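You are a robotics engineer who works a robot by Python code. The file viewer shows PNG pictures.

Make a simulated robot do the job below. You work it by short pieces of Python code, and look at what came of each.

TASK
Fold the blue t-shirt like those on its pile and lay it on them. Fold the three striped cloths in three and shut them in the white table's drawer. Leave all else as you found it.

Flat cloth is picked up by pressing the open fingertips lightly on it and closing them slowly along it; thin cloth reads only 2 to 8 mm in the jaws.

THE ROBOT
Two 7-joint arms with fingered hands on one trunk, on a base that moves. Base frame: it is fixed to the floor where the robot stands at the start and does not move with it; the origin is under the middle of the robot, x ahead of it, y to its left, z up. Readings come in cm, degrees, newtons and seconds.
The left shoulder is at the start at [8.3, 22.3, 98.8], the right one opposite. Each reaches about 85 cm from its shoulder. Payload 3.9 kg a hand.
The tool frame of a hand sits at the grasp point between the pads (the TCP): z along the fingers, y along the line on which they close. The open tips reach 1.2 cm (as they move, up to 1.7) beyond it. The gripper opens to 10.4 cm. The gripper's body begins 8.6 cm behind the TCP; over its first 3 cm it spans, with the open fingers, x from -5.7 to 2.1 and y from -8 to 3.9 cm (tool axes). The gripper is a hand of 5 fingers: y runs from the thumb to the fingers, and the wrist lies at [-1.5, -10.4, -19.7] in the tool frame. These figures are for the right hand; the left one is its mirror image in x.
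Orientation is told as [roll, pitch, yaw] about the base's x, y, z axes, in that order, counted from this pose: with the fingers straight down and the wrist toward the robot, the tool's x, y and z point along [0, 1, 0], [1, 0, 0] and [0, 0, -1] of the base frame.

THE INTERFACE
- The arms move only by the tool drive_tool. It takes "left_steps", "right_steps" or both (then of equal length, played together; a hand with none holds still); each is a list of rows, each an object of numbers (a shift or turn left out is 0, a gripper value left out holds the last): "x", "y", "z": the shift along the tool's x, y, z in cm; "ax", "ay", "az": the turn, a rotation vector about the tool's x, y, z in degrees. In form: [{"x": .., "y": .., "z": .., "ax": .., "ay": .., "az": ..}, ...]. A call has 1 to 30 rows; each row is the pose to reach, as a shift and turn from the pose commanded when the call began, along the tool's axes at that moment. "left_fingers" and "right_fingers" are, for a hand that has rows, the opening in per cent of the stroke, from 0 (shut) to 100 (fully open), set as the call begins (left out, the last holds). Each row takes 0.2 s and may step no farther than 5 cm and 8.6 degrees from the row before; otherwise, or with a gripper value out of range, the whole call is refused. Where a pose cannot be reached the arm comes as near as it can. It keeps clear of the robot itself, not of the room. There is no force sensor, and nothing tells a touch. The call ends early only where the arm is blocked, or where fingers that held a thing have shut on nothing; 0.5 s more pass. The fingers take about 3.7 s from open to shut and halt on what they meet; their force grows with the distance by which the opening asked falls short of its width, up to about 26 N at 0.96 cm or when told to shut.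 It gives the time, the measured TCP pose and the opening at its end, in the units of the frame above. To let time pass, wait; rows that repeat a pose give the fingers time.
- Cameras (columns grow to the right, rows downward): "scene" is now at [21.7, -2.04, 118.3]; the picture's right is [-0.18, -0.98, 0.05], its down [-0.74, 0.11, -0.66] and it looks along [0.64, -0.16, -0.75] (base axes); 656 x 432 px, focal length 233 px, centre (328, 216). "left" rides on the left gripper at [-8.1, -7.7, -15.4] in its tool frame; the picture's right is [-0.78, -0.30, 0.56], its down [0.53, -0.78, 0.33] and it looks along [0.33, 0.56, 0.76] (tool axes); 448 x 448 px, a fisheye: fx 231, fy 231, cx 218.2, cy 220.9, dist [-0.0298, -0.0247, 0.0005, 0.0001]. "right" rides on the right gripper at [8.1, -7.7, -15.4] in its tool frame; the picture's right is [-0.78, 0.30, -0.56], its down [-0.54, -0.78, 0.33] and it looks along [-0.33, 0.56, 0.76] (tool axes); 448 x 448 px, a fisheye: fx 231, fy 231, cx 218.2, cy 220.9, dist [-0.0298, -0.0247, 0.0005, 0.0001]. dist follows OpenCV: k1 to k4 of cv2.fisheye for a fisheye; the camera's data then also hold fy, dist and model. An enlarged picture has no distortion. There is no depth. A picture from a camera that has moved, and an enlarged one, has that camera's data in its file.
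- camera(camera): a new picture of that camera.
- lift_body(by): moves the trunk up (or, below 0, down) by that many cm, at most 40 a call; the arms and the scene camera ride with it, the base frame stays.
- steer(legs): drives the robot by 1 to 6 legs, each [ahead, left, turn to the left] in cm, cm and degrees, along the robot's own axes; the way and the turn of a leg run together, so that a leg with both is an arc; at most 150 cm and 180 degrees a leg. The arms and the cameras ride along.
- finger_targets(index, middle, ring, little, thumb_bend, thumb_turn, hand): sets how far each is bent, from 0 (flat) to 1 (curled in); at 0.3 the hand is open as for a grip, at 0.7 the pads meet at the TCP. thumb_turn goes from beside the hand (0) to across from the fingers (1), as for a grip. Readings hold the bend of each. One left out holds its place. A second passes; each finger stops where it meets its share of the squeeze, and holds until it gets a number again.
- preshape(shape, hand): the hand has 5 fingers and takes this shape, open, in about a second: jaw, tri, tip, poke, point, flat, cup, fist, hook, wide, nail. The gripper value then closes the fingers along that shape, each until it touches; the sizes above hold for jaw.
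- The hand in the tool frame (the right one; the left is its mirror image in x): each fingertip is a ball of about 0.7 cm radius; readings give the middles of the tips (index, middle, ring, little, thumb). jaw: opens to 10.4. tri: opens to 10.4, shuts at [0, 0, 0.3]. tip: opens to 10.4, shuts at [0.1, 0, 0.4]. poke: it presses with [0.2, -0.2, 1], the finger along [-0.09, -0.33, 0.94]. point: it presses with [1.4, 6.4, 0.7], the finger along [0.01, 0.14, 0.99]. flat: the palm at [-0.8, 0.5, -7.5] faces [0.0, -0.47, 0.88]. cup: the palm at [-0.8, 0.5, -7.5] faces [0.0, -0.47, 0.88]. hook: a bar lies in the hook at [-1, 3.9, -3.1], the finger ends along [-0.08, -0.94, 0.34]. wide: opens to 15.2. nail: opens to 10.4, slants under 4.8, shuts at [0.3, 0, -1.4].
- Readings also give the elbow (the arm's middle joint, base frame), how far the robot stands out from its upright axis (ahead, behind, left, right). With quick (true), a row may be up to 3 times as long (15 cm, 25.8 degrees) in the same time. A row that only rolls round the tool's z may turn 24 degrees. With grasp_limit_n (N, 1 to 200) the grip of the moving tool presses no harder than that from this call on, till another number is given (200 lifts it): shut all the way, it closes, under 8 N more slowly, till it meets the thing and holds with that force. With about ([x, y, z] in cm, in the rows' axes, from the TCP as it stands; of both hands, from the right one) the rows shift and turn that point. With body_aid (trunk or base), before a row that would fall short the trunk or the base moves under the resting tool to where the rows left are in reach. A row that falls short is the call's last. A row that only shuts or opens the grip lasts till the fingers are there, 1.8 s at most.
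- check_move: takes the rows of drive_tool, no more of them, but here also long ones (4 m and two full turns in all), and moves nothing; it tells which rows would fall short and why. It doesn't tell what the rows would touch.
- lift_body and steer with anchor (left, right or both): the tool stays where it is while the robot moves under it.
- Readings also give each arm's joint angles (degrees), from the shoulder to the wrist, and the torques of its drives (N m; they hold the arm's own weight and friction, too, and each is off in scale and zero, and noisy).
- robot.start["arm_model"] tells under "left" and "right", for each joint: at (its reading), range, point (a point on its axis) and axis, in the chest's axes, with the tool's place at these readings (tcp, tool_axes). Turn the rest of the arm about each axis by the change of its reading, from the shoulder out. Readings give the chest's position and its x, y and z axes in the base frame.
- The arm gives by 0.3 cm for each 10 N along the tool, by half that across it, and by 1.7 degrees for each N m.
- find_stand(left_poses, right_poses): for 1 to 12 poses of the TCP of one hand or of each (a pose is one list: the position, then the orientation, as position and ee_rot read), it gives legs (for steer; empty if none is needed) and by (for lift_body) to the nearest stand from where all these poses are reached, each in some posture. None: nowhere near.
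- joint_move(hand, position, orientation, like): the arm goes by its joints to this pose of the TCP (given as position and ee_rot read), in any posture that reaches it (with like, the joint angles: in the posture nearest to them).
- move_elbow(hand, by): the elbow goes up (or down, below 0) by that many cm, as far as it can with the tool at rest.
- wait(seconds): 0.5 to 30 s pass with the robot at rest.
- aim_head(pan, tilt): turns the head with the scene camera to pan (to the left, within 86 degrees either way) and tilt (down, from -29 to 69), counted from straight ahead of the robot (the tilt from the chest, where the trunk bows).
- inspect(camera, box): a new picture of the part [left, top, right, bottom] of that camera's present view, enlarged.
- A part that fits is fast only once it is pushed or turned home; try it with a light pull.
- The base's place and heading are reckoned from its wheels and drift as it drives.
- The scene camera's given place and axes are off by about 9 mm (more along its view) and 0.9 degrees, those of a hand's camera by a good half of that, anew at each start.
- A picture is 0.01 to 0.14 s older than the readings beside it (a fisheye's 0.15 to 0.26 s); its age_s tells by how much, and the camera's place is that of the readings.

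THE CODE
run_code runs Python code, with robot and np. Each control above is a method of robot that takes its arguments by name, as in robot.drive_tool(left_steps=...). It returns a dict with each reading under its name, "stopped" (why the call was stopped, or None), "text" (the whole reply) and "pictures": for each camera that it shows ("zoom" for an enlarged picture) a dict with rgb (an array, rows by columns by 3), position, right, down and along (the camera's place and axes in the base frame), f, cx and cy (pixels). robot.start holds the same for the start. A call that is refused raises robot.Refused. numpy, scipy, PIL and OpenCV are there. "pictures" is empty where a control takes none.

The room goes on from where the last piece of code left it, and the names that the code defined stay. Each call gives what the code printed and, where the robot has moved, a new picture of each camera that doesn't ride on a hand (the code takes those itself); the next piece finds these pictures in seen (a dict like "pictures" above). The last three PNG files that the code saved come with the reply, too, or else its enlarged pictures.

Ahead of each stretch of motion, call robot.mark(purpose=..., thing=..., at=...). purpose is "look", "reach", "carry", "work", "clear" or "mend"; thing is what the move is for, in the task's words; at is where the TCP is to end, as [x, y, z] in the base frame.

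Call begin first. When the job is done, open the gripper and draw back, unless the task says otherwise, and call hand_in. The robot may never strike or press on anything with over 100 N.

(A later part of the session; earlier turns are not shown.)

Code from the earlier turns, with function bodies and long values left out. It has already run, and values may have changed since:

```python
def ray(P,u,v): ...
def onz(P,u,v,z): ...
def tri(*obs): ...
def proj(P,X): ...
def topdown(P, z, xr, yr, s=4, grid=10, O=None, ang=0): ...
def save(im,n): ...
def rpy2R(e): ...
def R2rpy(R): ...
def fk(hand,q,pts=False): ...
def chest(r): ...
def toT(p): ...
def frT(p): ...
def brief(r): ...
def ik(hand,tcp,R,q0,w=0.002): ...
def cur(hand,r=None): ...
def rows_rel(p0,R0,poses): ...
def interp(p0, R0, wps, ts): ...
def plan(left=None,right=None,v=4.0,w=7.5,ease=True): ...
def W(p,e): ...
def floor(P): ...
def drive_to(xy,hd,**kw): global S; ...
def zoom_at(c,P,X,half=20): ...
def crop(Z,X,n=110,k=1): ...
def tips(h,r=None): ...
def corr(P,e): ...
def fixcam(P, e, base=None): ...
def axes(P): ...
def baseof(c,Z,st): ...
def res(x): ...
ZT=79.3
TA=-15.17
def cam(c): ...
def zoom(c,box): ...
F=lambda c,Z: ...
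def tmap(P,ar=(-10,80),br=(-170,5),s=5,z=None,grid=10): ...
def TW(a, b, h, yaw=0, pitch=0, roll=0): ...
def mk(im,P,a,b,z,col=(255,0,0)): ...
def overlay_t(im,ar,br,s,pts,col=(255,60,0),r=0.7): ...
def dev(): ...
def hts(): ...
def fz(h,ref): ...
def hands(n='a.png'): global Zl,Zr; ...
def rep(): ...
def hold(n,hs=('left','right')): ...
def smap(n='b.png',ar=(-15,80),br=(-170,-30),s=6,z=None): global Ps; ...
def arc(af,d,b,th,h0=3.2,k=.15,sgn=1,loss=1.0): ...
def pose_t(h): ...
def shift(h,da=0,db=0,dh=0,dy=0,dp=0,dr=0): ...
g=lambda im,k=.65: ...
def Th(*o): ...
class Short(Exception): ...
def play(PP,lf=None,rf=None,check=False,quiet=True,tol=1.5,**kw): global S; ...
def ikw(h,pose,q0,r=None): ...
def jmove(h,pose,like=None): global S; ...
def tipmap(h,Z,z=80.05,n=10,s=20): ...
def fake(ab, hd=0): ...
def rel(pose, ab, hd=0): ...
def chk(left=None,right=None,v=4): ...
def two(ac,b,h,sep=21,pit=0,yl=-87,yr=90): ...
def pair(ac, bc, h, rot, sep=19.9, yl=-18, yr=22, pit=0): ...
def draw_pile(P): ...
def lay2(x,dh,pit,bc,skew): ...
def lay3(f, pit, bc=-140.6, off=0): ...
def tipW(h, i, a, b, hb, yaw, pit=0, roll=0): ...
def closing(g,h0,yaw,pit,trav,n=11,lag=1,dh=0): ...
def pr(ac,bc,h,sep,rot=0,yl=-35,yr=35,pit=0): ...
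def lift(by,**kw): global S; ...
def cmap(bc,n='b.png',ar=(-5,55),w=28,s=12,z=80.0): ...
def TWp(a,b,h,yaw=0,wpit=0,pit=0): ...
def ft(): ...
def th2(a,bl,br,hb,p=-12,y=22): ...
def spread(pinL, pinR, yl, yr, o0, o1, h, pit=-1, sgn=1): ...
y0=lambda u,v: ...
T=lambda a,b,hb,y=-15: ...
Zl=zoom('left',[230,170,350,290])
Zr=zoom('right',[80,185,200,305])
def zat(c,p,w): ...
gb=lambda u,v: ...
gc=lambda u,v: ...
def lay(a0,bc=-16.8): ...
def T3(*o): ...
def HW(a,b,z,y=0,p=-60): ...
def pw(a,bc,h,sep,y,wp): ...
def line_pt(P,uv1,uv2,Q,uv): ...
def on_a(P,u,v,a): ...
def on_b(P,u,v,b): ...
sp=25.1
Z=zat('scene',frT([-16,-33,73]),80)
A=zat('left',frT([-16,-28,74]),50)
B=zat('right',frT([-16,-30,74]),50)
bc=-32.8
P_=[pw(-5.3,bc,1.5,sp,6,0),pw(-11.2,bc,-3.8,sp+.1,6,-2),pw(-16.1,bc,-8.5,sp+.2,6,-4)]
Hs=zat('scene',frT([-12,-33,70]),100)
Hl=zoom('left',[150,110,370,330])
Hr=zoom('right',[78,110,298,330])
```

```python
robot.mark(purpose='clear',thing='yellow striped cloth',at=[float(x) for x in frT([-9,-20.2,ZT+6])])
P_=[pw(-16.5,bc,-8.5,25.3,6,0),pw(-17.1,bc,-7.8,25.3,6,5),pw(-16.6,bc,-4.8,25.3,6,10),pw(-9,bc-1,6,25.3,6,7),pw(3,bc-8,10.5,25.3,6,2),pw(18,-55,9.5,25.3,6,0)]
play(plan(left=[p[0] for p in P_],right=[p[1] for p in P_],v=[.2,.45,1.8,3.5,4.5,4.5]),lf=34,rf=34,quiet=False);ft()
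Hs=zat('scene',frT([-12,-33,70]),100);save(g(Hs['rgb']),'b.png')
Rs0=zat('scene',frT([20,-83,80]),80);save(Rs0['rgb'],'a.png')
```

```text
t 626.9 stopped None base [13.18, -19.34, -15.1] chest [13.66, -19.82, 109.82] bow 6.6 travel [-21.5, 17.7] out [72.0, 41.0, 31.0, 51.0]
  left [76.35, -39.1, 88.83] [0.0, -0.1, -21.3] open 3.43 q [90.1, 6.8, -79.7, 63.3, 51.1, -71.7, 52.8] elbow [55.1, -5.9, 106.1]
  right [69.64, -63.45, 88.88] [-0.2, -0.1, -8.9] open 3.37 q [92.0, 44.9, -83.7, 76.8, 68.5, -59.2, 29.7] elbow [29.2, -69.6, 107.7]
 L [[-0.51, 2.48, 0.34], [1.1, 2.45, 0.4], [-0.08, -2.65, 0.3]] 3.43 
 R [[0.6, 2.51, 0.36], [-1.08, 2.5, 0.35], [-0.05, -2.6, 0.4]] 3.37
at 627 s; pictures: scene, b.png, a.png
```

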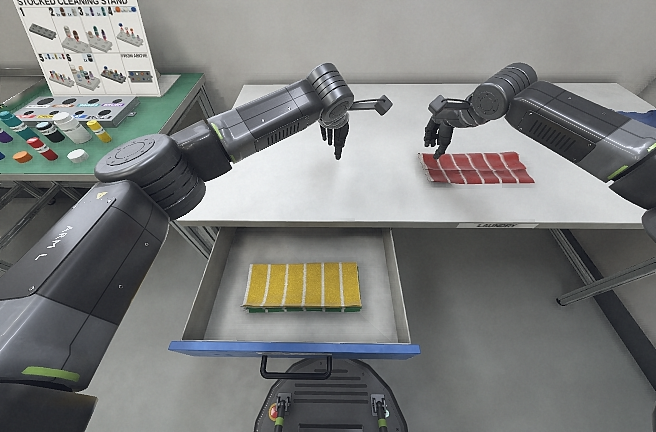

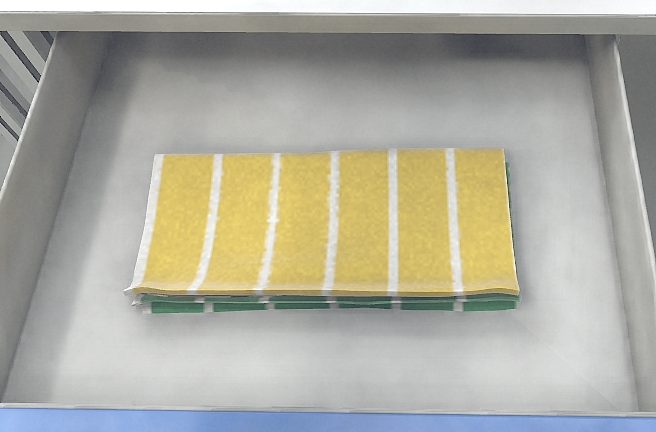

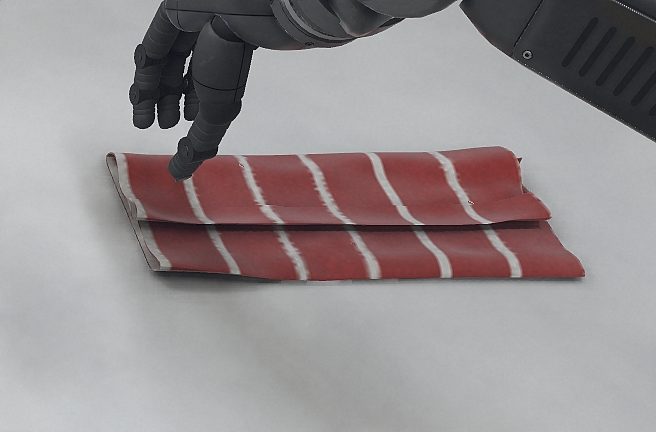

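```python
robot.mark(purpose='reach',thing='red striped cloth',at=[float(x) for x in frT([25.7,-70.8,ZT+1.6])])
drive_to(frT([-44.5,-68.5]),TA)
print(pose_t('left'),pose_t('right'))
Z=cmap(-83,'b.png',ar=(5,40),w=22,s=18);hands()
A=zat('left',frT([23,-70,80.5]),40);B=zat('right',frT([23,-97,80.5]),40);save(np.hstack([g(A['rgb']),g(B['rgb'])]),'c.png')
```

```text
t 629.5 stopped None base [8.85, -48.52, -15.3] chest [9.3, -48.82, 109.82] bow 6.6 travel [-21.4, 17.7] out [72.0, 41.0, 31.0, 51.0]
  left [71.96, -68.18, 88.89] [0.1, -0.1, -21.4] open 3.43 q [90.2, 6.7, -79.7, 63.2, 51.1, -71.7, 52.7] elbow [50.7, -34.9, 106.2]
  right [65.28, -92.52, 88.81] [-0.1, -0.1, -9.0] open 3.37 q [92.0, 44.9, -83.7, 76.7, 68.5, -59.1, 29.7] elbow [24.9, -98.5, 107.7]
[np.float64(21.446520277068064), np.float64(-71.57180847236788), np.float64(9.590000000000003), np.float64(-6.229999999999997), np.float64(-0.1000000000000065), np.float64(0.10000000000000014)] [np.float64(21.36867911764923), np.float64(-96.81169636344022), np.float64(9.510000000000005), np.float64(6.169999999999999), np.float64(-0.1000000000000065), np.float64(-0.10000000000000014)]
at 629 s; pictures: scene, b.png, a.png, c.png
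```

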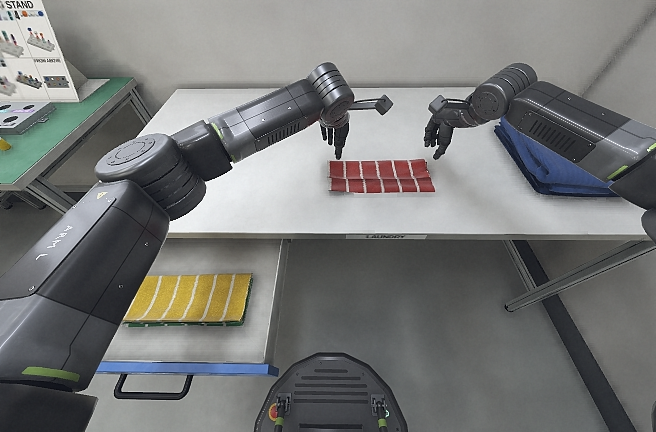

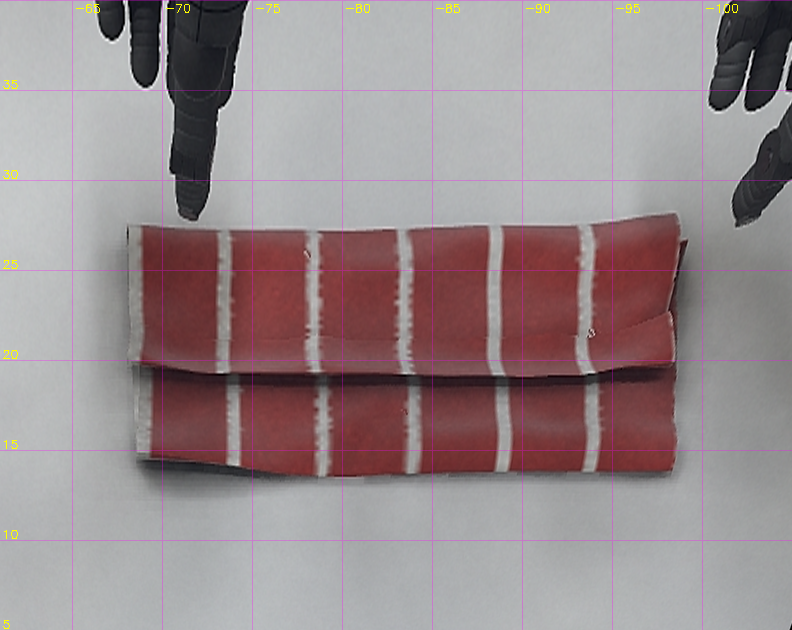

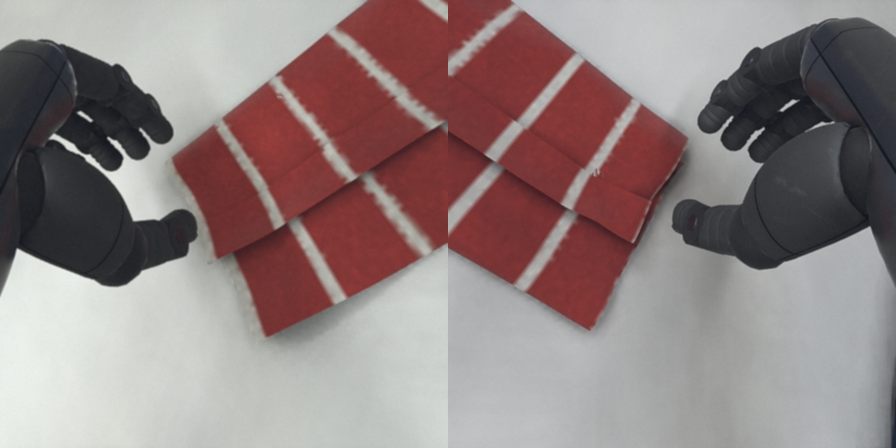

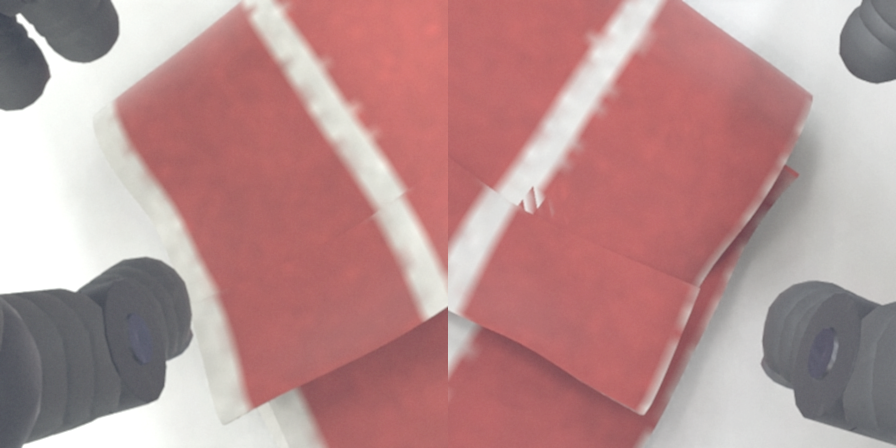

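```python
def mp(a,b): return proj(Z,np.array([frT([a,b,80.0])]))[0]
print('far L',T3((Z,*mp(27.4,-68.2)),(A,97,112)))
print('far R',T3((Z,*mp(28.1,-98.6)),(B,364,97)))
print('I corner R',T3((Z,*mp(26.6,-99.2)),(B,350,173)))
print('hem edge R',T3((Z,*mp(22.8,-98.2)),(B,251,287)),'ridge R',T3((Z,*mp(19.8,-98.4)),(B,197,414)),'ridge L',T3((Z,*mp(19.9,-68.2)),(A,224,423)))
print('far s1',T3((Z,*mp(27.2,-73.5)),(Zl,219,122)),'far s5',T3((Z,*mp(27.5,-93.7)),(Zr,189,100)))
```

```text
far L (array([ 27. , -68.2,  80.3]), [0.03, 0.03])
far R (array([ 27. , -98.2,  80.8]), [0.08, 0.08])
I corner R (array([ 24.8, -98.4,  81.5]), [0.12, 0.12])
hem edge R (array([ 21.4, -97.6,  81.2]), [0.15, 0.15]) ridge R (array([ 18.8, -98. ,  81. ]), [0.15, 0.15]) ridge L (array([ 18.7, -68.2,  81.1]), [0.01, 0.01])
far s1 (array([ 26.8, -73.5,  80.4]), [0.01, 0.01]) far s5 (array([ 27.4, -93.7,  80.1]), [0.01, 0.01])
at 629 s; pictures: none, as the robot has not moved
```

```python
L=[TW(25.5,-70.6,4.4,-4,2),TW(25.5,-70.6,1.6,-4,2)]
R=[TW(25.6,-95.9,4.4,4,2),TW(25.6,-95.9,1.6,4,2)]
play(plan(left=L,right=R,v=[2.5,1.1]));print(hts(),dev())
hands('b.png')
if min(hts().values())>1.8:
    play(hold(6),lf=0,rf=0,grasp_limit_n=6);ft();print(hts())
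    hands()
```

```text
{'left': 1.96, 'right': 1.97} {'left': array([0.02, 0.09, 0.36]), 'right': array([-0.  ,  0.08,  0.37])}
 L [[-0.62, 0.11, 0.38], [1.07, 0.26, 0.41], [0.0, -1.32, 0.29]] 0.07 
 R [[0.63, 0.25, 0.39], [-1.21, 0.07, 0.5], [-0.08, -1.51, 0.28]] 0.0
{'left': 2.0, 'right': 2.06}
at 634 s; pictures: scene, b.png, a.png
```

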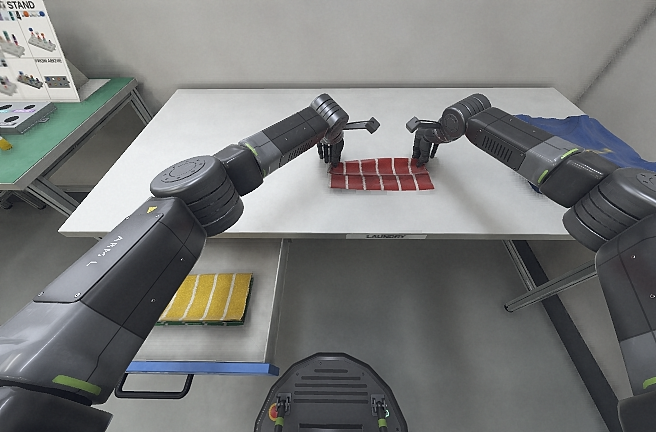

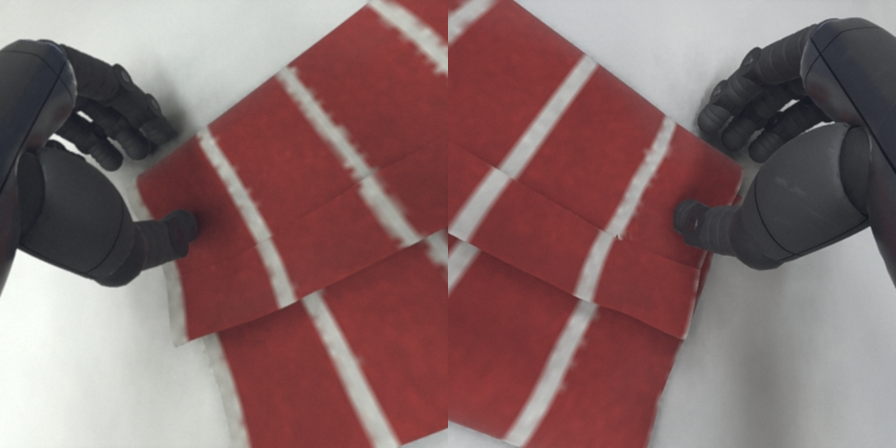

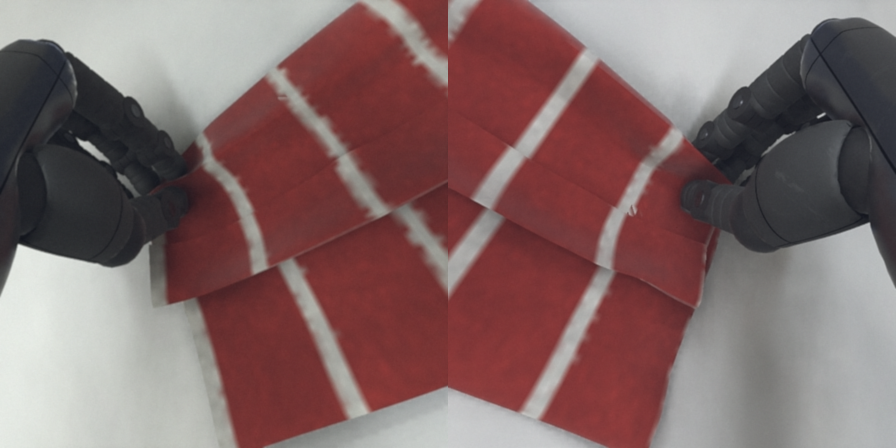

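```python
robot.mark(purpose='carry',thing='red striped cloth',at=[float(x) for x in frT([-14,-20.4,ZT+8])])
sp=25.3
P_=[pw(24.5,-83.25,6.5,sp,4,2),pw(19.5,-83,13,sp,5,2),pw(10,-79,16.5,sp,6,2),pw(-4,-70,16.5,sp,8,6),pw(-10.5,-64.5,15,sp,9,10)]
play(plan(left=[p[0] for p in P_],right=[p[1] for p in P_],v=[1.8,2.8,3.2,3.2,2.5]),quiet=False);ft()
Hs=zat('scene',frT([-10.5,-64.5,89]),130);save(g(Hs['rgb']),'b.png')
hands()
```

```text
t 639.0 stopped None base [8.85, -48.52, -15.3] chest [9.15, -48.47, 109.91] bow 6.5 travel [-21.4, 17.7] out [40.0, 41.0, 57.0, 48.0]
  left [46.26, -40.55, 94.25] [-1.9, 9.9, -24.5] open 0.0 q [88.1, 59.3, -64.9, 142.8, 76.0, -94.5, 71.4] elbow [43.6, -6.6, 107.7]
  right [39.7, -65.0, 94.31] [1.4, 10.1, -6.2] open 0.0 q [101.9, 37.8, -80.9, 137.3, 75.2, -94.0, 89.6] elbow [28.0, -96.1, 112.5]
 L [[-0.62, 0.11, 0.38], [1.08, 0.28, 0.48], [-0.05, -1.22, 0.24]] 0.0 
 R [[0.63, 0.25, 0.39], [-1.21, 0.07, 0.5], [0.02, -1.52, 0.26]] 0.0
at 640 s; pictures: scene, b.png, a.png
```

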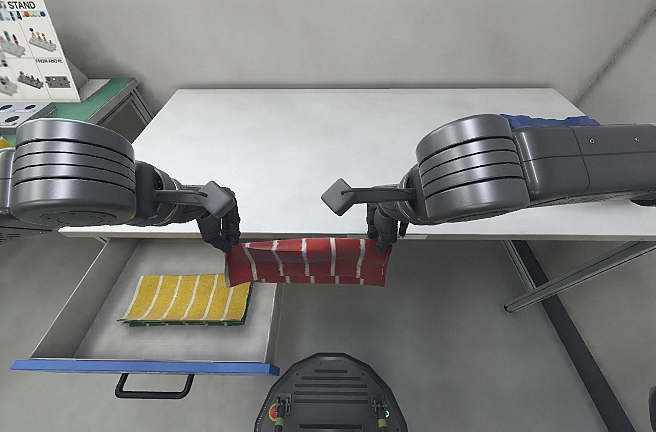

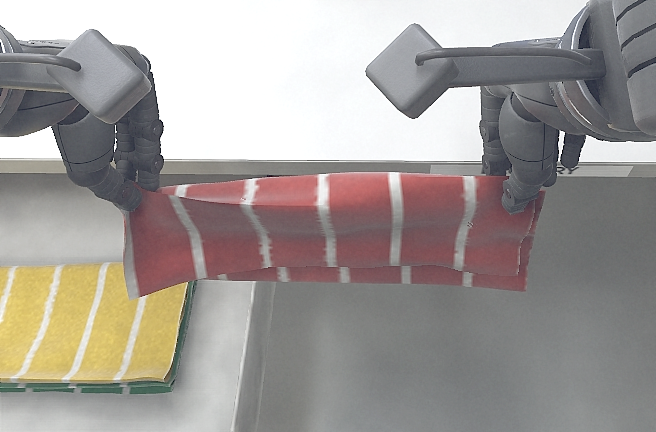

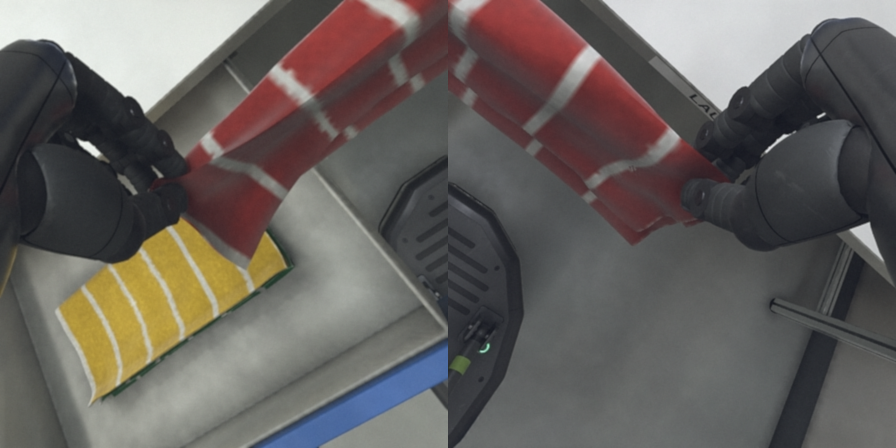

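```python
A=zoom('scene',[218,230,318,296]);B=zoom('scene',[305,230,405,296]);save(np.vstack([g(A['rgb']),g(B['rgb'])]),'b.png')
C=zoom('left',[205,210,295,300]);D=zoom('right',[150,210,240,300]);save(np.hstack([g(C['rgb']),g(D['rgb'])]),'a.png')
```

```text
at 640 s; pictures: b.png, a.png
```

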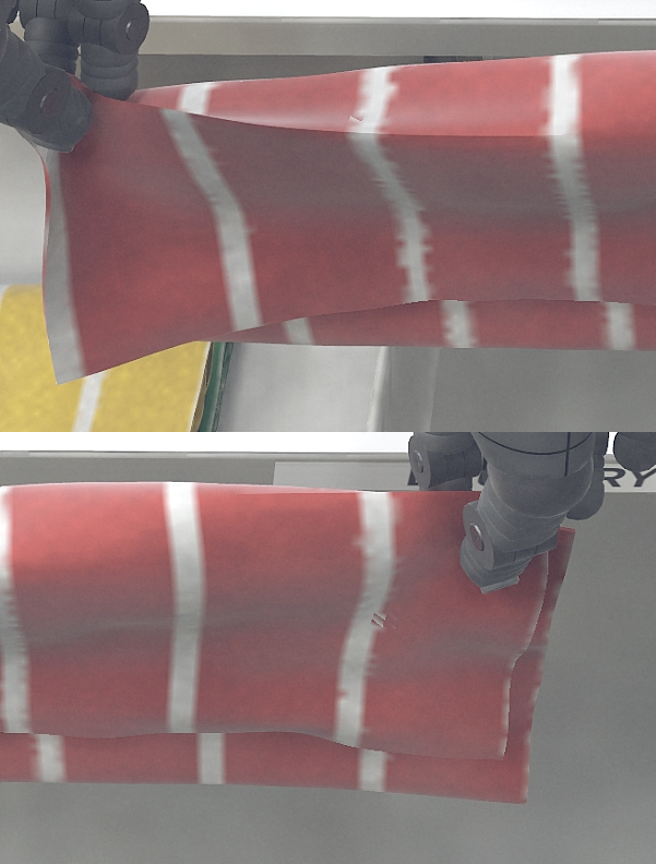

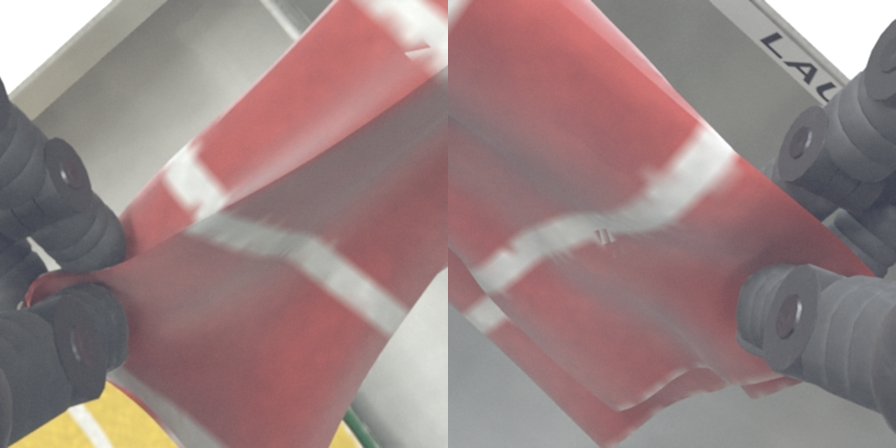

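```python
drive_to(frT([-49,-37]),TA);ft()
print(pose_t('left'),pose_t('right'))
Hs=zat('scene',frT([-14,-33,80]),135);save(g(Hs['rgb']),'b.png')
Hl=zoom('left',[170,110,390,330]);Hr=zoom('right',[58,110,278,330]);save(np.hstack([g(Hl['rgb']),g(Hr['rgb'])]),'a.png')
```

```text
t 642.2 stopped None base [12.51, -16.37, -15.1] chest [13.44, -16.33, 109.91] bow 6.5 travel [-21.5, 17.6] out [40.0, 41.0, 57.0, 47.0]
  left [50.5, -8.28, 94.28] [-1.9, 9.8, -24.3] open 0.0 q [88.1, 59.3, -64.9, 142.8, 76.1, -94.5, 71.4] elbow [47.7, 25.6, 107.7]
  right [44.05, -32.77, 94.32] [1.4, 10.1, -6.1] open 0.0 q [101.9, 37.8, -80.9, 137.3, 75.2, -94.0, 89.6] elbow [32.4, -63.9, 112.5]
 L [[-0.62, 0.11, 0.38], [1.08, 0.28, 0.48], [-0.05, -1.22, 0.24]] 0.0 
 R [[0.63, 0.25, 0.39], [-1.21, 0.07, 0.5], [0.02, -1.52, 0.26]] 0.0
[np.float64(-14.94054021566818), np.float64(-19.374840852610937), np.float64(14.980000000000004), np.float64(-9.130000000000004), np.float64(9.8), np.float64(-1.900000000000001)] [np.float64(-14.757143457749905), np.float64(-44.69931450220897), np.float64(15.019999999999996), np.float64(9.07), np.float64(10.099999999999994), np.float64(1.4000000000000004)]
at 642 s; pictures: scene, b.png, a.png
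```

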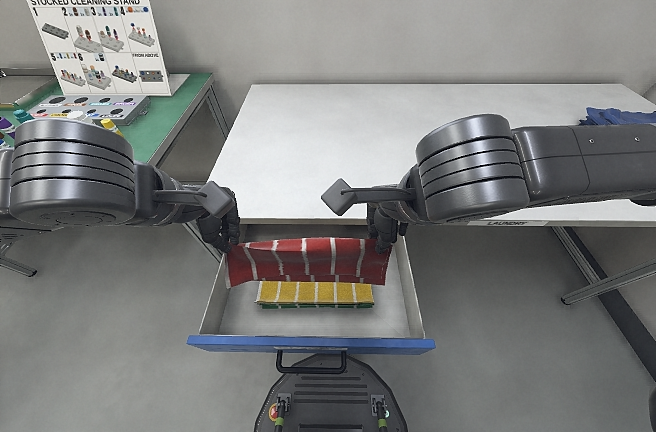

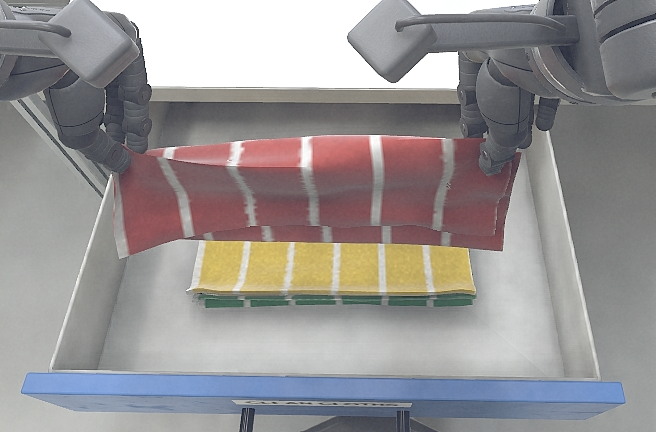

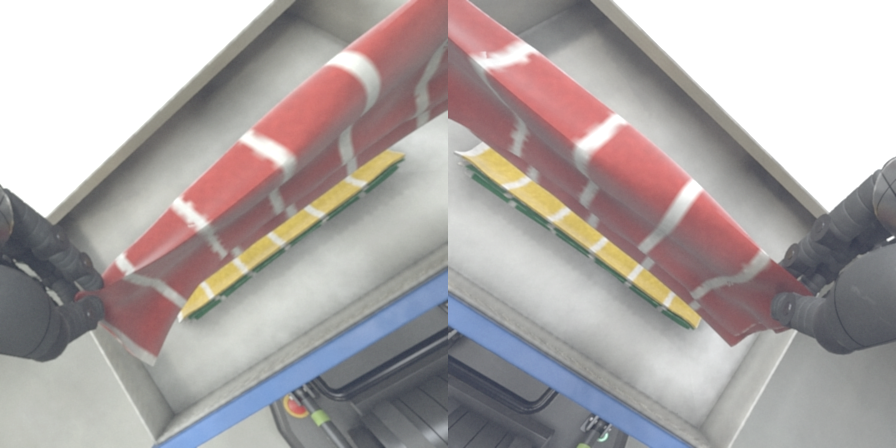

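```python
print('red low s3',T3((Hs,329,242),(Hl,283,220),(Hr,74,181)),'s4',T3((Hs,388,244),(Hl,351,170),(Hr,147,229)),'R',T3((Hs,503,250),(Hr,283,346)))
print('flap L',T3((Hs,120,259),(Hl,152,366)))
print('yellow crest L',T3((Hs,187,291),(Hl,180,318),(Hr,8,152)),'R',T3((Hs,476,293),(Hl,404,156)))
print('table edge',toT(onz(Hs,300,87,80)).round(1),toT(onz(Hl,150,113,80)).round(1),toT(onz(Hr,280,105,80)).round(1))
print('front',T3((Hs,52,372),(Hl,165,437)))
```

```text
red low s3 (array([-18.5, -31.7,  88.4]), [2.3, 0.94, 1.57]) s4 (array([-18.4, -36.2,  87.6]), [2.2, 0.61, 1.84]) R (array([-18.1, -47.7,  83. ]), [0.03, 0.03])
flap L (array([-20.2, -17.6,  86.1]), [0.02, 0.02])
yellow crest L (array([-17.5, -18.1,  69.6]), [0.23, 0.3, 0.11]) R (array([-17.3, -47.7,  68.6]), [0.0, 0.0])
table edge [  0.7 -29.2  80. ] [  1.1 -31.7  80. ] [  1.4 -33.5  80. ]
front (array([-26.1, -10.2,  75.3]), [0.55, 0.55])
at 642 s; pictures: none, as the robot has not moved
```

```python
robot.mark(purpose='carry',thing='red striped cloth',at=[float(x) for x in frT([-6.5,-19.7,71.8])])
bc=-32.3;sp=25.3
P_=[pw(-14.6,bc,5,sp,9,10),pw(-14.0,bc,1.4,sp,8,10),pw(-9.8,bc,-2.6,sp,7,7),pw(-7.4,bc,-5.5,sp,6,4),pw(-6.5,bc,-7.5,sp,6,2)]
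play(plan(left=[p[0] for p in P_],right=[p[1] for p in P_],v=[2.8,1.8,1.6,1.4,1.1]),quiet=False);ft();print(dev())
Hs=zat('scene',frT([-12,-33,70]),100);save(g(Hs['rgb']),'b.png')
Hl=zoom('left',[160,150,380,370]);Hr=zoom('right',[68,150,288,370]);save(np.hstack([g(Hl['rgb']),g(Hr['rgb'])]),'a.png')
save(tmap(Hs,(-28,4),(-58,-8),14,z=70,grid=5),'c.png')
```

```text
t 645.7 stopped None base [12.51, -16.37, -15.1] chest [13.43, -16.41, 109.97] bow 6.4 travel [-21.5, 17.6] out [47.0, 41.0, 54.0, 47.0]
  left [58.51, -10.85, 71.79] [-0.2, 1.9, -21.4] open 0.0 q [59.3, 53.3, -83.7, 123.0, 24.9, -69.0, 73.1] elbow [46.0, 23.8, 97.0]
  right [51.94, -35.21, 71.8] [0.1, 1.9, -9.1] open 0.0 q [75.8, 35.7, -102.7, 118.9, 26.6, -75.0, 91.0] elbow [31.6, -62.7, 99.4]
 L [[-0.62, 0.11, 0.38], [1.08, 0.28, 0.48], [-0.05, -1.22, 0.24]] 0.0 
 R [[0.63, 0.25, 0.39], [-1.21, 0.07, 0.5], [0.02, -1.52, 0.26]] 0.0
{'left': array([-0.06, -0.1 , -0.01]), 'right': array([-0.01, -0.04,  0.  ])}
at 646 s; pictures: scene, b.png, a.png, c.png
```

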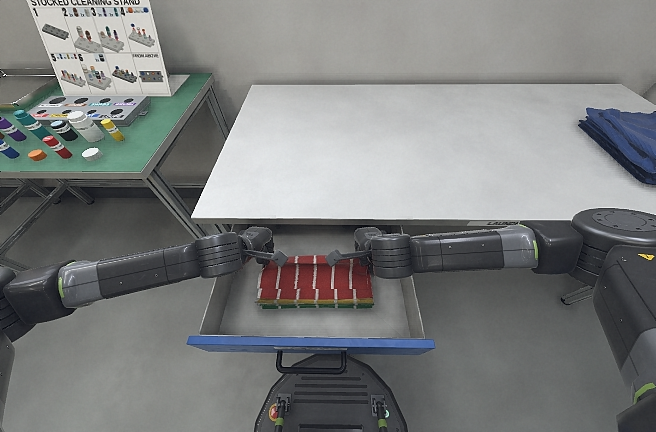

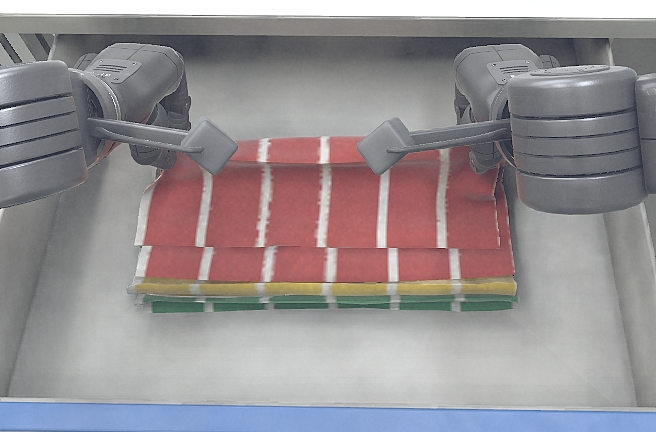

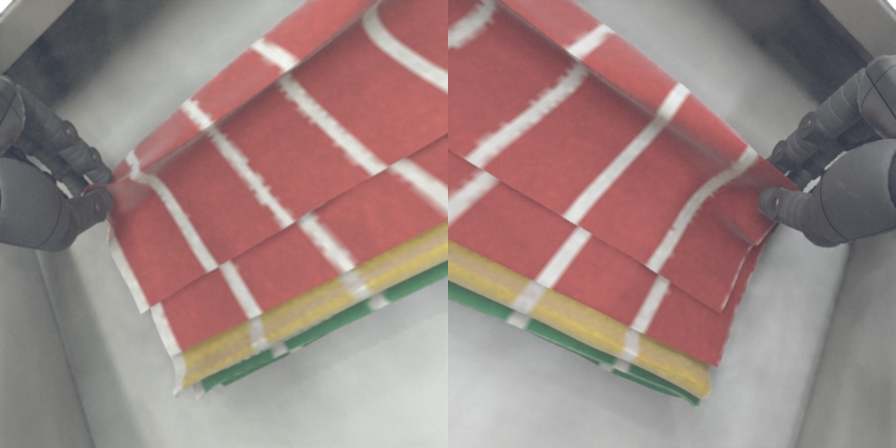

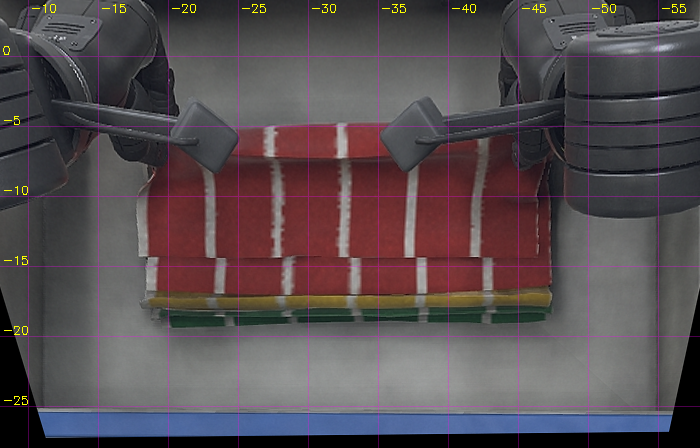

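```python
robot.mark(purpose='clear',thing='red striped cloth',at=[float(x) for x in frT([-8,-19.7,ZT+8])])
P_=[pw(-6.1,bc,-7.5,sp,6,2),pw(-5.8,bc,-6.8,sp,6,2),pw(-5.8,bc,-4,sp,6,1),pw(-8,bc,8,sp+2,6,3)]
play(plan(left=[p[0] for p in P_],right=[p[1] for p in P_],v=[.12,.4,1.6,3.5]),lf=28,rf=28,quiet=False);ft()
Hs=zat('scene',frT([-12,-33,70]),90);save(g(Hs['rgb']),'b.png')
Hl=zoom('left',[170,180,370,380]);Hr=zoom('right',[78,180,278,380]);save(np.hstack([g(Hl['rgb']),g(Hr['rgb'])]),'a.png')
save(tmap(Hs,(-28,4),(-58,-8),14,z=70,grid=5),'c.png')
```

```text
t 649.3 stopped None base [12.51, -16.37, -15.1] chest [13.42, -16.4, 109.97] bow 6.4 travel [-21.5, 17.6] out [47.0, 41.0, 56.0, 48.0]
  left [57.31, -9.41, 87.25] [-0.1, 3.1, -21.3] open 2.97 q [76.9, 58.7, -72.8, 135.8, 51.7, -84.7, 68.5] elbow [47.2, 25.4, 103.9]
  right [50.19, -35.8, 87.28] [0.4, 2.8, -9.2] open 3.04 q [93.2, 40.3, -91.1, 131.9, 51.9, -86.7, 87.1] elbow [31.4, -64.8, 108.1]
 L [[-0.57, 2.2, 0.41], [1.03, 2.13, 0.33], [-0.01, -2.28, 0.23]] 2.97 
 R [[0.61, 2.23, 0.42], [-1.14, 2.12, 0.51], [-0.01, -2.28, 0.21]] 3.04
at 649 s; pictures: scene, b.png, a.png, c.png
```

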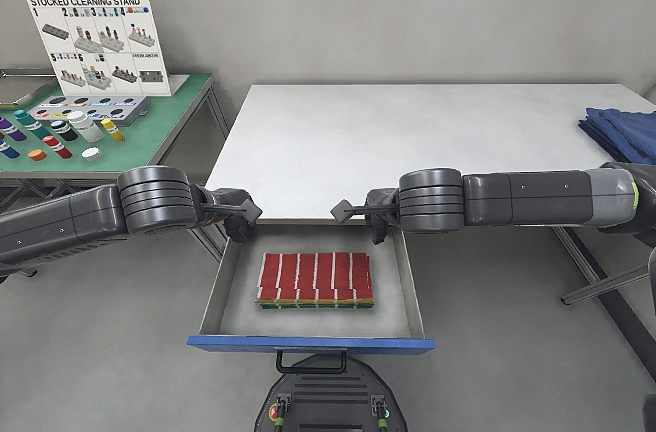

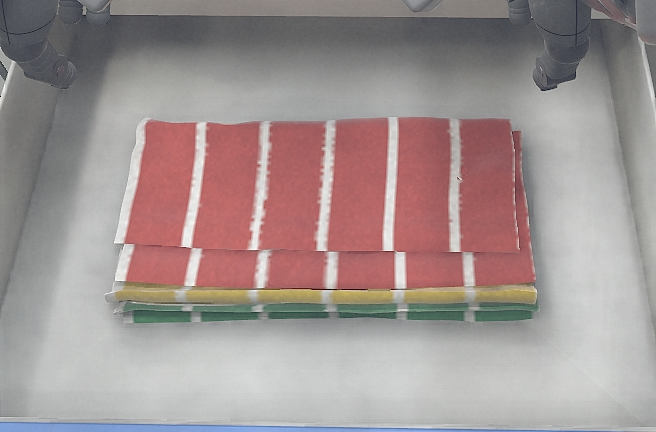

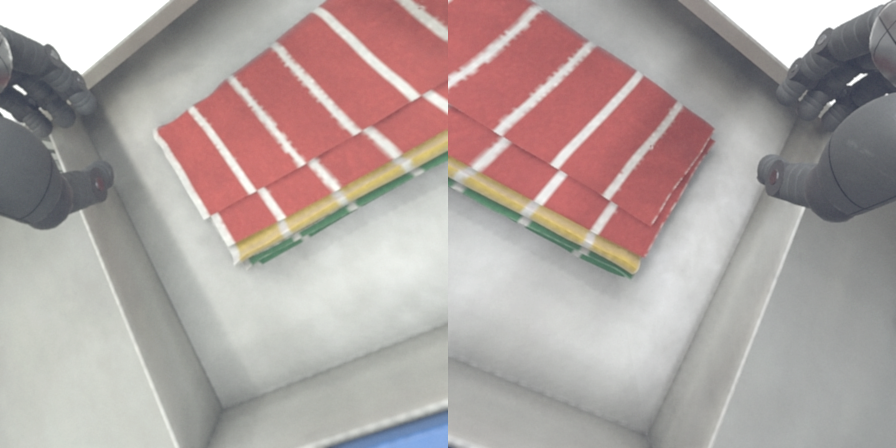

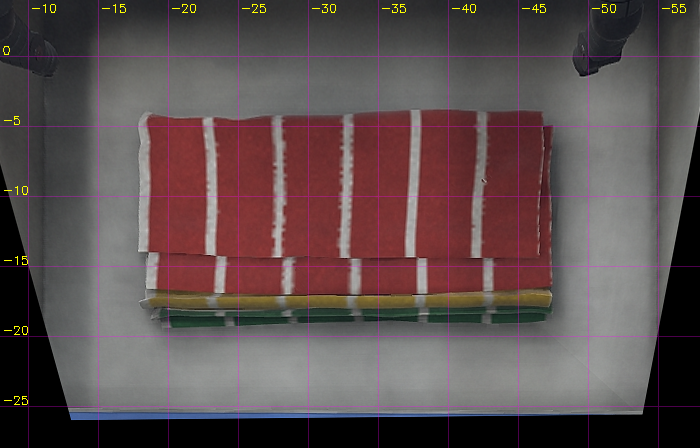

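```python
print('far L',T3((Hs,141,120),(Hl,155,131)),'far R',T3((Hs,510,120),(Hr,266,126)),'mid',T3((Hs,331,121),(Hl,277,46),(Hr,88,8)))
print('flap edge',T3((Hs,322,250),(Hl,305,165),(Hr,52,134)))
Hh=zat('scene',frT([-31,-33,70]),70);save(g(Hh['rgb']),'b.png')
```

```text
far L (array([ -4.1, -18. ,  69.8]), [0.04, 0.04]) far R (array([ -2.2, -47.3,  66.6]), [0.04, 0.04]) mid (array([ -7.4, -31.6,  77.7]), [1.9, 0.77, 1.19])
flap edge (array([-12.5, -30.3,  60.8]), [2.12, 2.84, 1.2])
at 649 s; pictures: b.png
```

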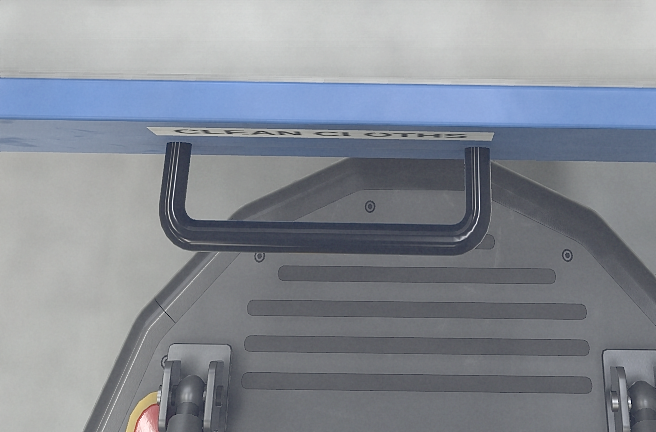

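```python
robot.mark(purpose='reach',thing="white table's drawer",at=[float(x) for x in frT([-31.2,-34.1,70.05])])
drive_to(frT([-65,-47.5]),TA)
print(pose_t('left'),pose_t('right'))
D3=zat('scene',frT([-25,-33,70]),110);save(g(D3['rgb']),'b.png')
for bb in (-26.7,-38.9): print(proj(D3,np.array([frT([-31.6,bb,69.7])])).round(0))
Ps=cam('scene');print([toT(onz(Ps,u,181,80)).round(1) for u in (328,400)])
```

```text
t 651.0 stopped None base [-4.68, -22.13, -15.4] chest [-4.07, -22.29, 109.96] bow 6.6 travel [-21.6, 17.6] out [47.0, 41.0, 56.0, 48.0]
  left [39.86, -15.41, 87.2] [-0.2, 3.1, -21.4] open 2.97 q [77.0, 58.6, -72.7, 135.7, 51.8, -84.8, 68.5] elbow [29.6, 19.4, 103.9]
  right [32.68, -41.78, 87.21] [0.2, 3.2, -9.3] open 3.04 q [93.3, 40.2, -91.0, 131.6, 52.3, -86.6, 86.8] elbow [13.7, -70.8, 108.1]
[np.float64(-23.34396905822281), np.float64(-29.04070261906099), np.float64(7.900000000000006), np.float64(-6.229999999999998), np.float64(3.099999999999998), np.float64(-0.19999999999999987)] [np.float64(-23.373168801324496), np.float64(-56.37069433832433), np.float64(7.909999999999997), np.float64(5.869999999999997), np.float64(3.2000000000000046), np.float64(0.19999999999999987)]
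[[246. 292.]]
[[389. 293.]]
[array([ -1.2, -46.3,  80. ]), array([ -1.2, -67.4,  80. ])]
at 651 s; pictures: scene, b.png
```

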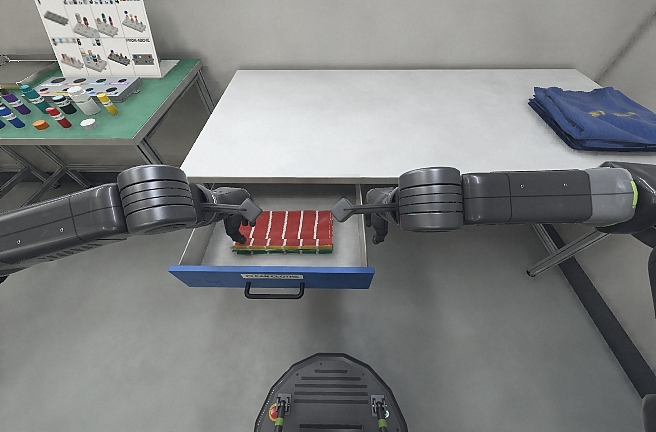

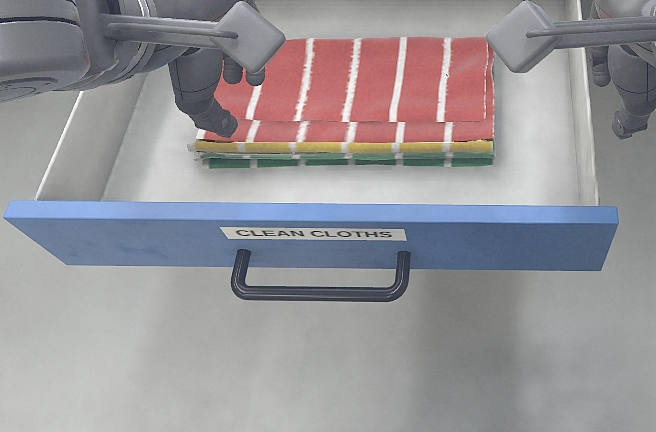

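```python
Zs=zoom('scene',[515,70,656,163]);save(Zs['rgb'],'a.png')
Ze=zoom('scene',[180,160,420,200]);print(Ze['rgb'].shape);save(Ze['rgb'],'c.png')
Lp=[HW(-24,-36,86,4,-25),HW(-29,-39.6,83,8,-52),HW(-34.5,-36.6,78,8,-58),HW(-35,-34.1,72.3),HW(-31.2,-34.1,70.05)]
chk(left=Lp+[HW(-1.5,-34.1,70.05)])
```

```text
(432, 656, 3)
left hand would fall short: row 4, 5, 6, 7, 8, 9, 10, 11, 12, 13 (row 4: joint 4 at its end (1 is at the shoulder); short by 1.7 cm and 7.0 degrees; another posture of the arm reaches the last pose; with body_aid the robot looks for a place from which the rows are in reach)
at 651 s; pictures: scene, a.png, c.png
```

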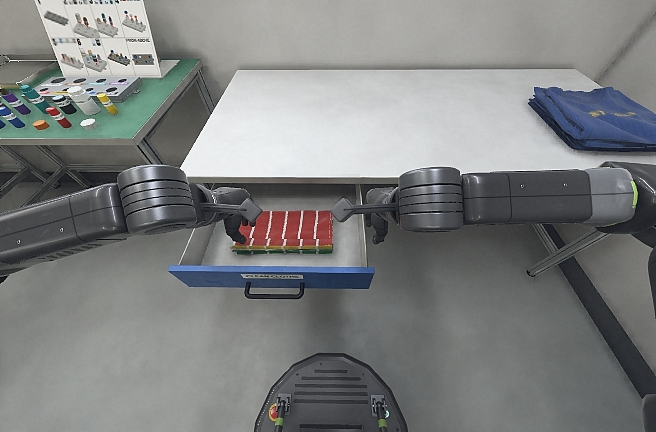

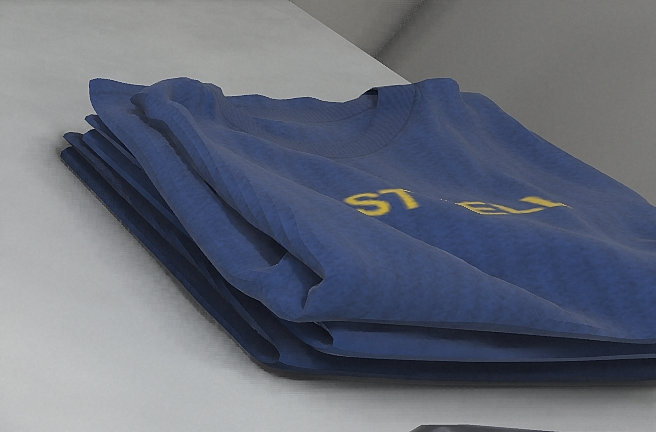

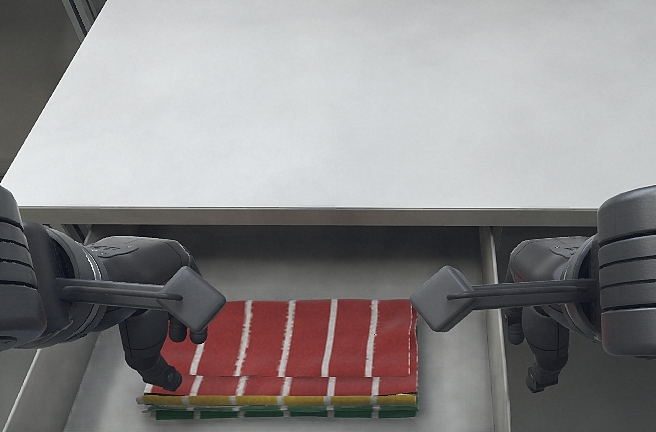

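```python
cands={
'a':[HW(-25,-38,83,5,-15),HW(-32.5,-41,81,10,-25),HW(-35.5,-38,76,6,-38),HW(-34.6,-34.1,73,0,-48),HW(-31.3,-34.1,70.0,0,-50)],
'b':[HW(-26,-37,82,5,-10),HW(-33,-39,80.5,10,-15),HW(-36,-37,75.5,6,-30),HW(-34.3,-34.1,73,0,-45),HW(-31.3,-34.1,70.0,0,-45)],
'c':[HW(-20,-38,85,5,-25),HW(-29,-42,82,10,-45),HW(-35,-39,77.5,10,-52),HW(-35,-34.1,72.5,0,-55),HW(-31.3,-34.1,70.0,0,-55)]}
for k,Lp in cands.items(): print(k,end=' ');chk(left=Lp+[HW(-1.5,-34.1,70.05,0,-58)])
```

```text
a left hand would fall short: row 6, 7, 8, 9, 10, 11, 12, 13, 14, 15, 16, 17 (row 6: joint 6, 7 at its end (1 is at the shoulder); short by 1.5 cm and 3.0 degrees; another posture of the arm reaches the last pose; with body_aid the robot looks for a place from which the rows are in reach)
b left hand would fall short: row 5, 6, 7, 8, 9, 10, 11, 12, 13, 14, 15, 16, 17 (row 5: joint 4, 6 at its end (1 is at the shoulder); short by 2.0 cm and 2.0 degrees; another posture of the arm reaches the last pose; with body_aid the robot looks for a place from which the rows are in reach)
c every row is in reach
at 651 s; pictures: scene
```

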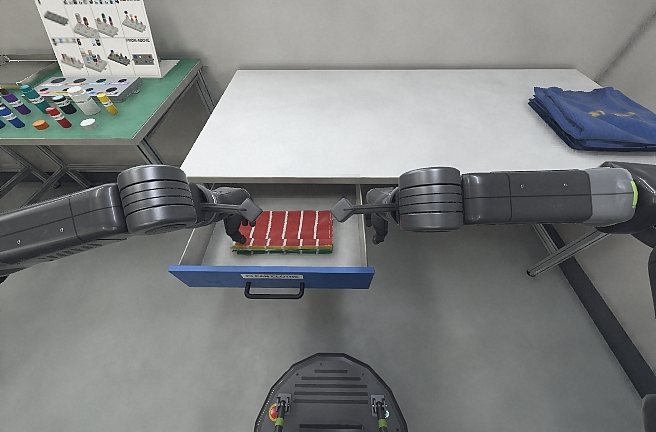

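```python
Lp=cands['c']
play(plan(left=Lp[:4],v=[4,4,3.5,3]),lf=40,grasp_limit_n=200,quiet=False)
Dl=zat('left',frT([-31.6,-34,70]),95);save(g(Dl['rgb']),'a.png')
print(proj(Dl,np.array([frT([-31.6,b,70.25]) for b in(-26.7,-32.8,-38.9)])).round(0))
```

```text
t 654.7 stopped None base [-4.71, -22.14, -15.4] chest [-4.45, -22.4, 110.0] bow 6.4 travel [-21.6, 17.6] out [47.0, 41.0, 50.0, 48.0]
  left [27.1, -17.35, 72.62] [-0.1, -54.8, -15.0] open 4.06 q [14.5, 43.7, -93.6, 119.9, -85.6, -91.8, 104.0] elbow [14.1, 17.6, 84.8]
  right [32.38, -41.89, 87.33] [0.3, 3.0, -9.3] open 3.04 q [93.2, 40.2, -91.1, 131.6, 52.2, -86.6, 86.8] elbow [13.6, -70.8, 108.1]
[[104. 229.]
 [183. 185.]
 [277. 131.]]
at 655 s; pictures: scene, a.png
```

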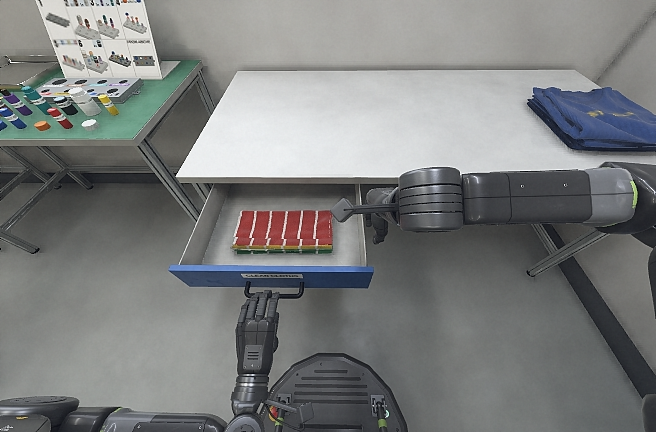

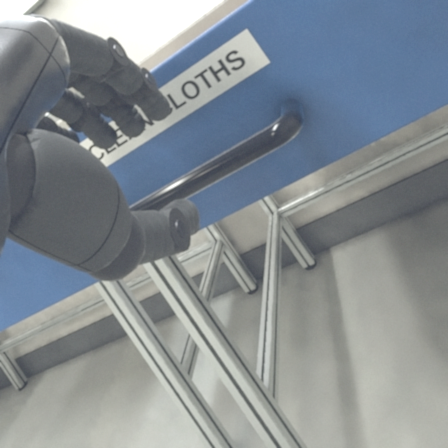

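```python
play(plan(left=[HW(-31.8,-34.1,70.35,0,-55)],v=1.6))
play(hold(4,('left',)),lf=0,grasp_limit_n=200);ft();print(dev())
robot.mark(purpose='work',thing="white table's drawer",at=[float(x) for x in frT([-2.1,-34.1,70.35])])
play(plan(left=[HW(-5,-34.1,70.35,0,-56),HW(-2.15,-34.1,70.35,0,-56)],v=[2.2,.7]),quiet=False);ft();print(dev())
D4=zat('scene',frT([0,-33,72]),100);save(g(D4['rgb']),'b.png')
Dl=zat('left',frT([0,-40,72]),100);save(g(Dl['rgb']),'a.png')
```

```text
L [[-0.64, 0.65, 0.37], [1.06, 0.72, 0.49], [-0.05, -1.36, 0.28]] 0.1 
 R [[0.61, 2.23, 0.42], [-1.14, 2.12, 0.51], [-0.01, -2.28, 0.21]] 3.04
{'left': array([-0.29, -0.09,  0.15]), 'right': array([-0.33, -0.13,  0.11])}
t 662.4 stopped None base [-4.72, -22.14, -15.4] chest [-4.47, -22.44, 109.91] bow 6.4 travel [-21.6, 17.6] out [64.0, 41.0, 43.0, 48.0]
  left [58.51, -25.96, 70.51] [0.4, -56.1, -15.6] open 0.1 q [43.8, 28.1, -78.9, 77.8, -62.4, -59.0, 119.2] elbow [26.6, 6.4, 86.0]
  right [32.35, -41.91, 87.34] [0.3, 3.0, -9.3] open 3.04 q [93.4, 40.2, -91.0, 131.6, 52.4, -86.7, 86.8] elbow [13.7, -70.8, 108.1]
 L [[-0.64, 0.77, 0.42], [1.16, 0.72, 0.5], [-0.14, -1.37, 0.33]] 0.1 
 R [[0.61, 2.23, 0.42], [-1.14, 2.12, 0.51], [-0.01, -2.28, 0.21]] 3.04
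{'left': array([-0.48, -0.12,  0.16]), 'right': array([-0.33, -0.13,  0.13])}
at 662 s; pictures: scene, b.png, a.png
```

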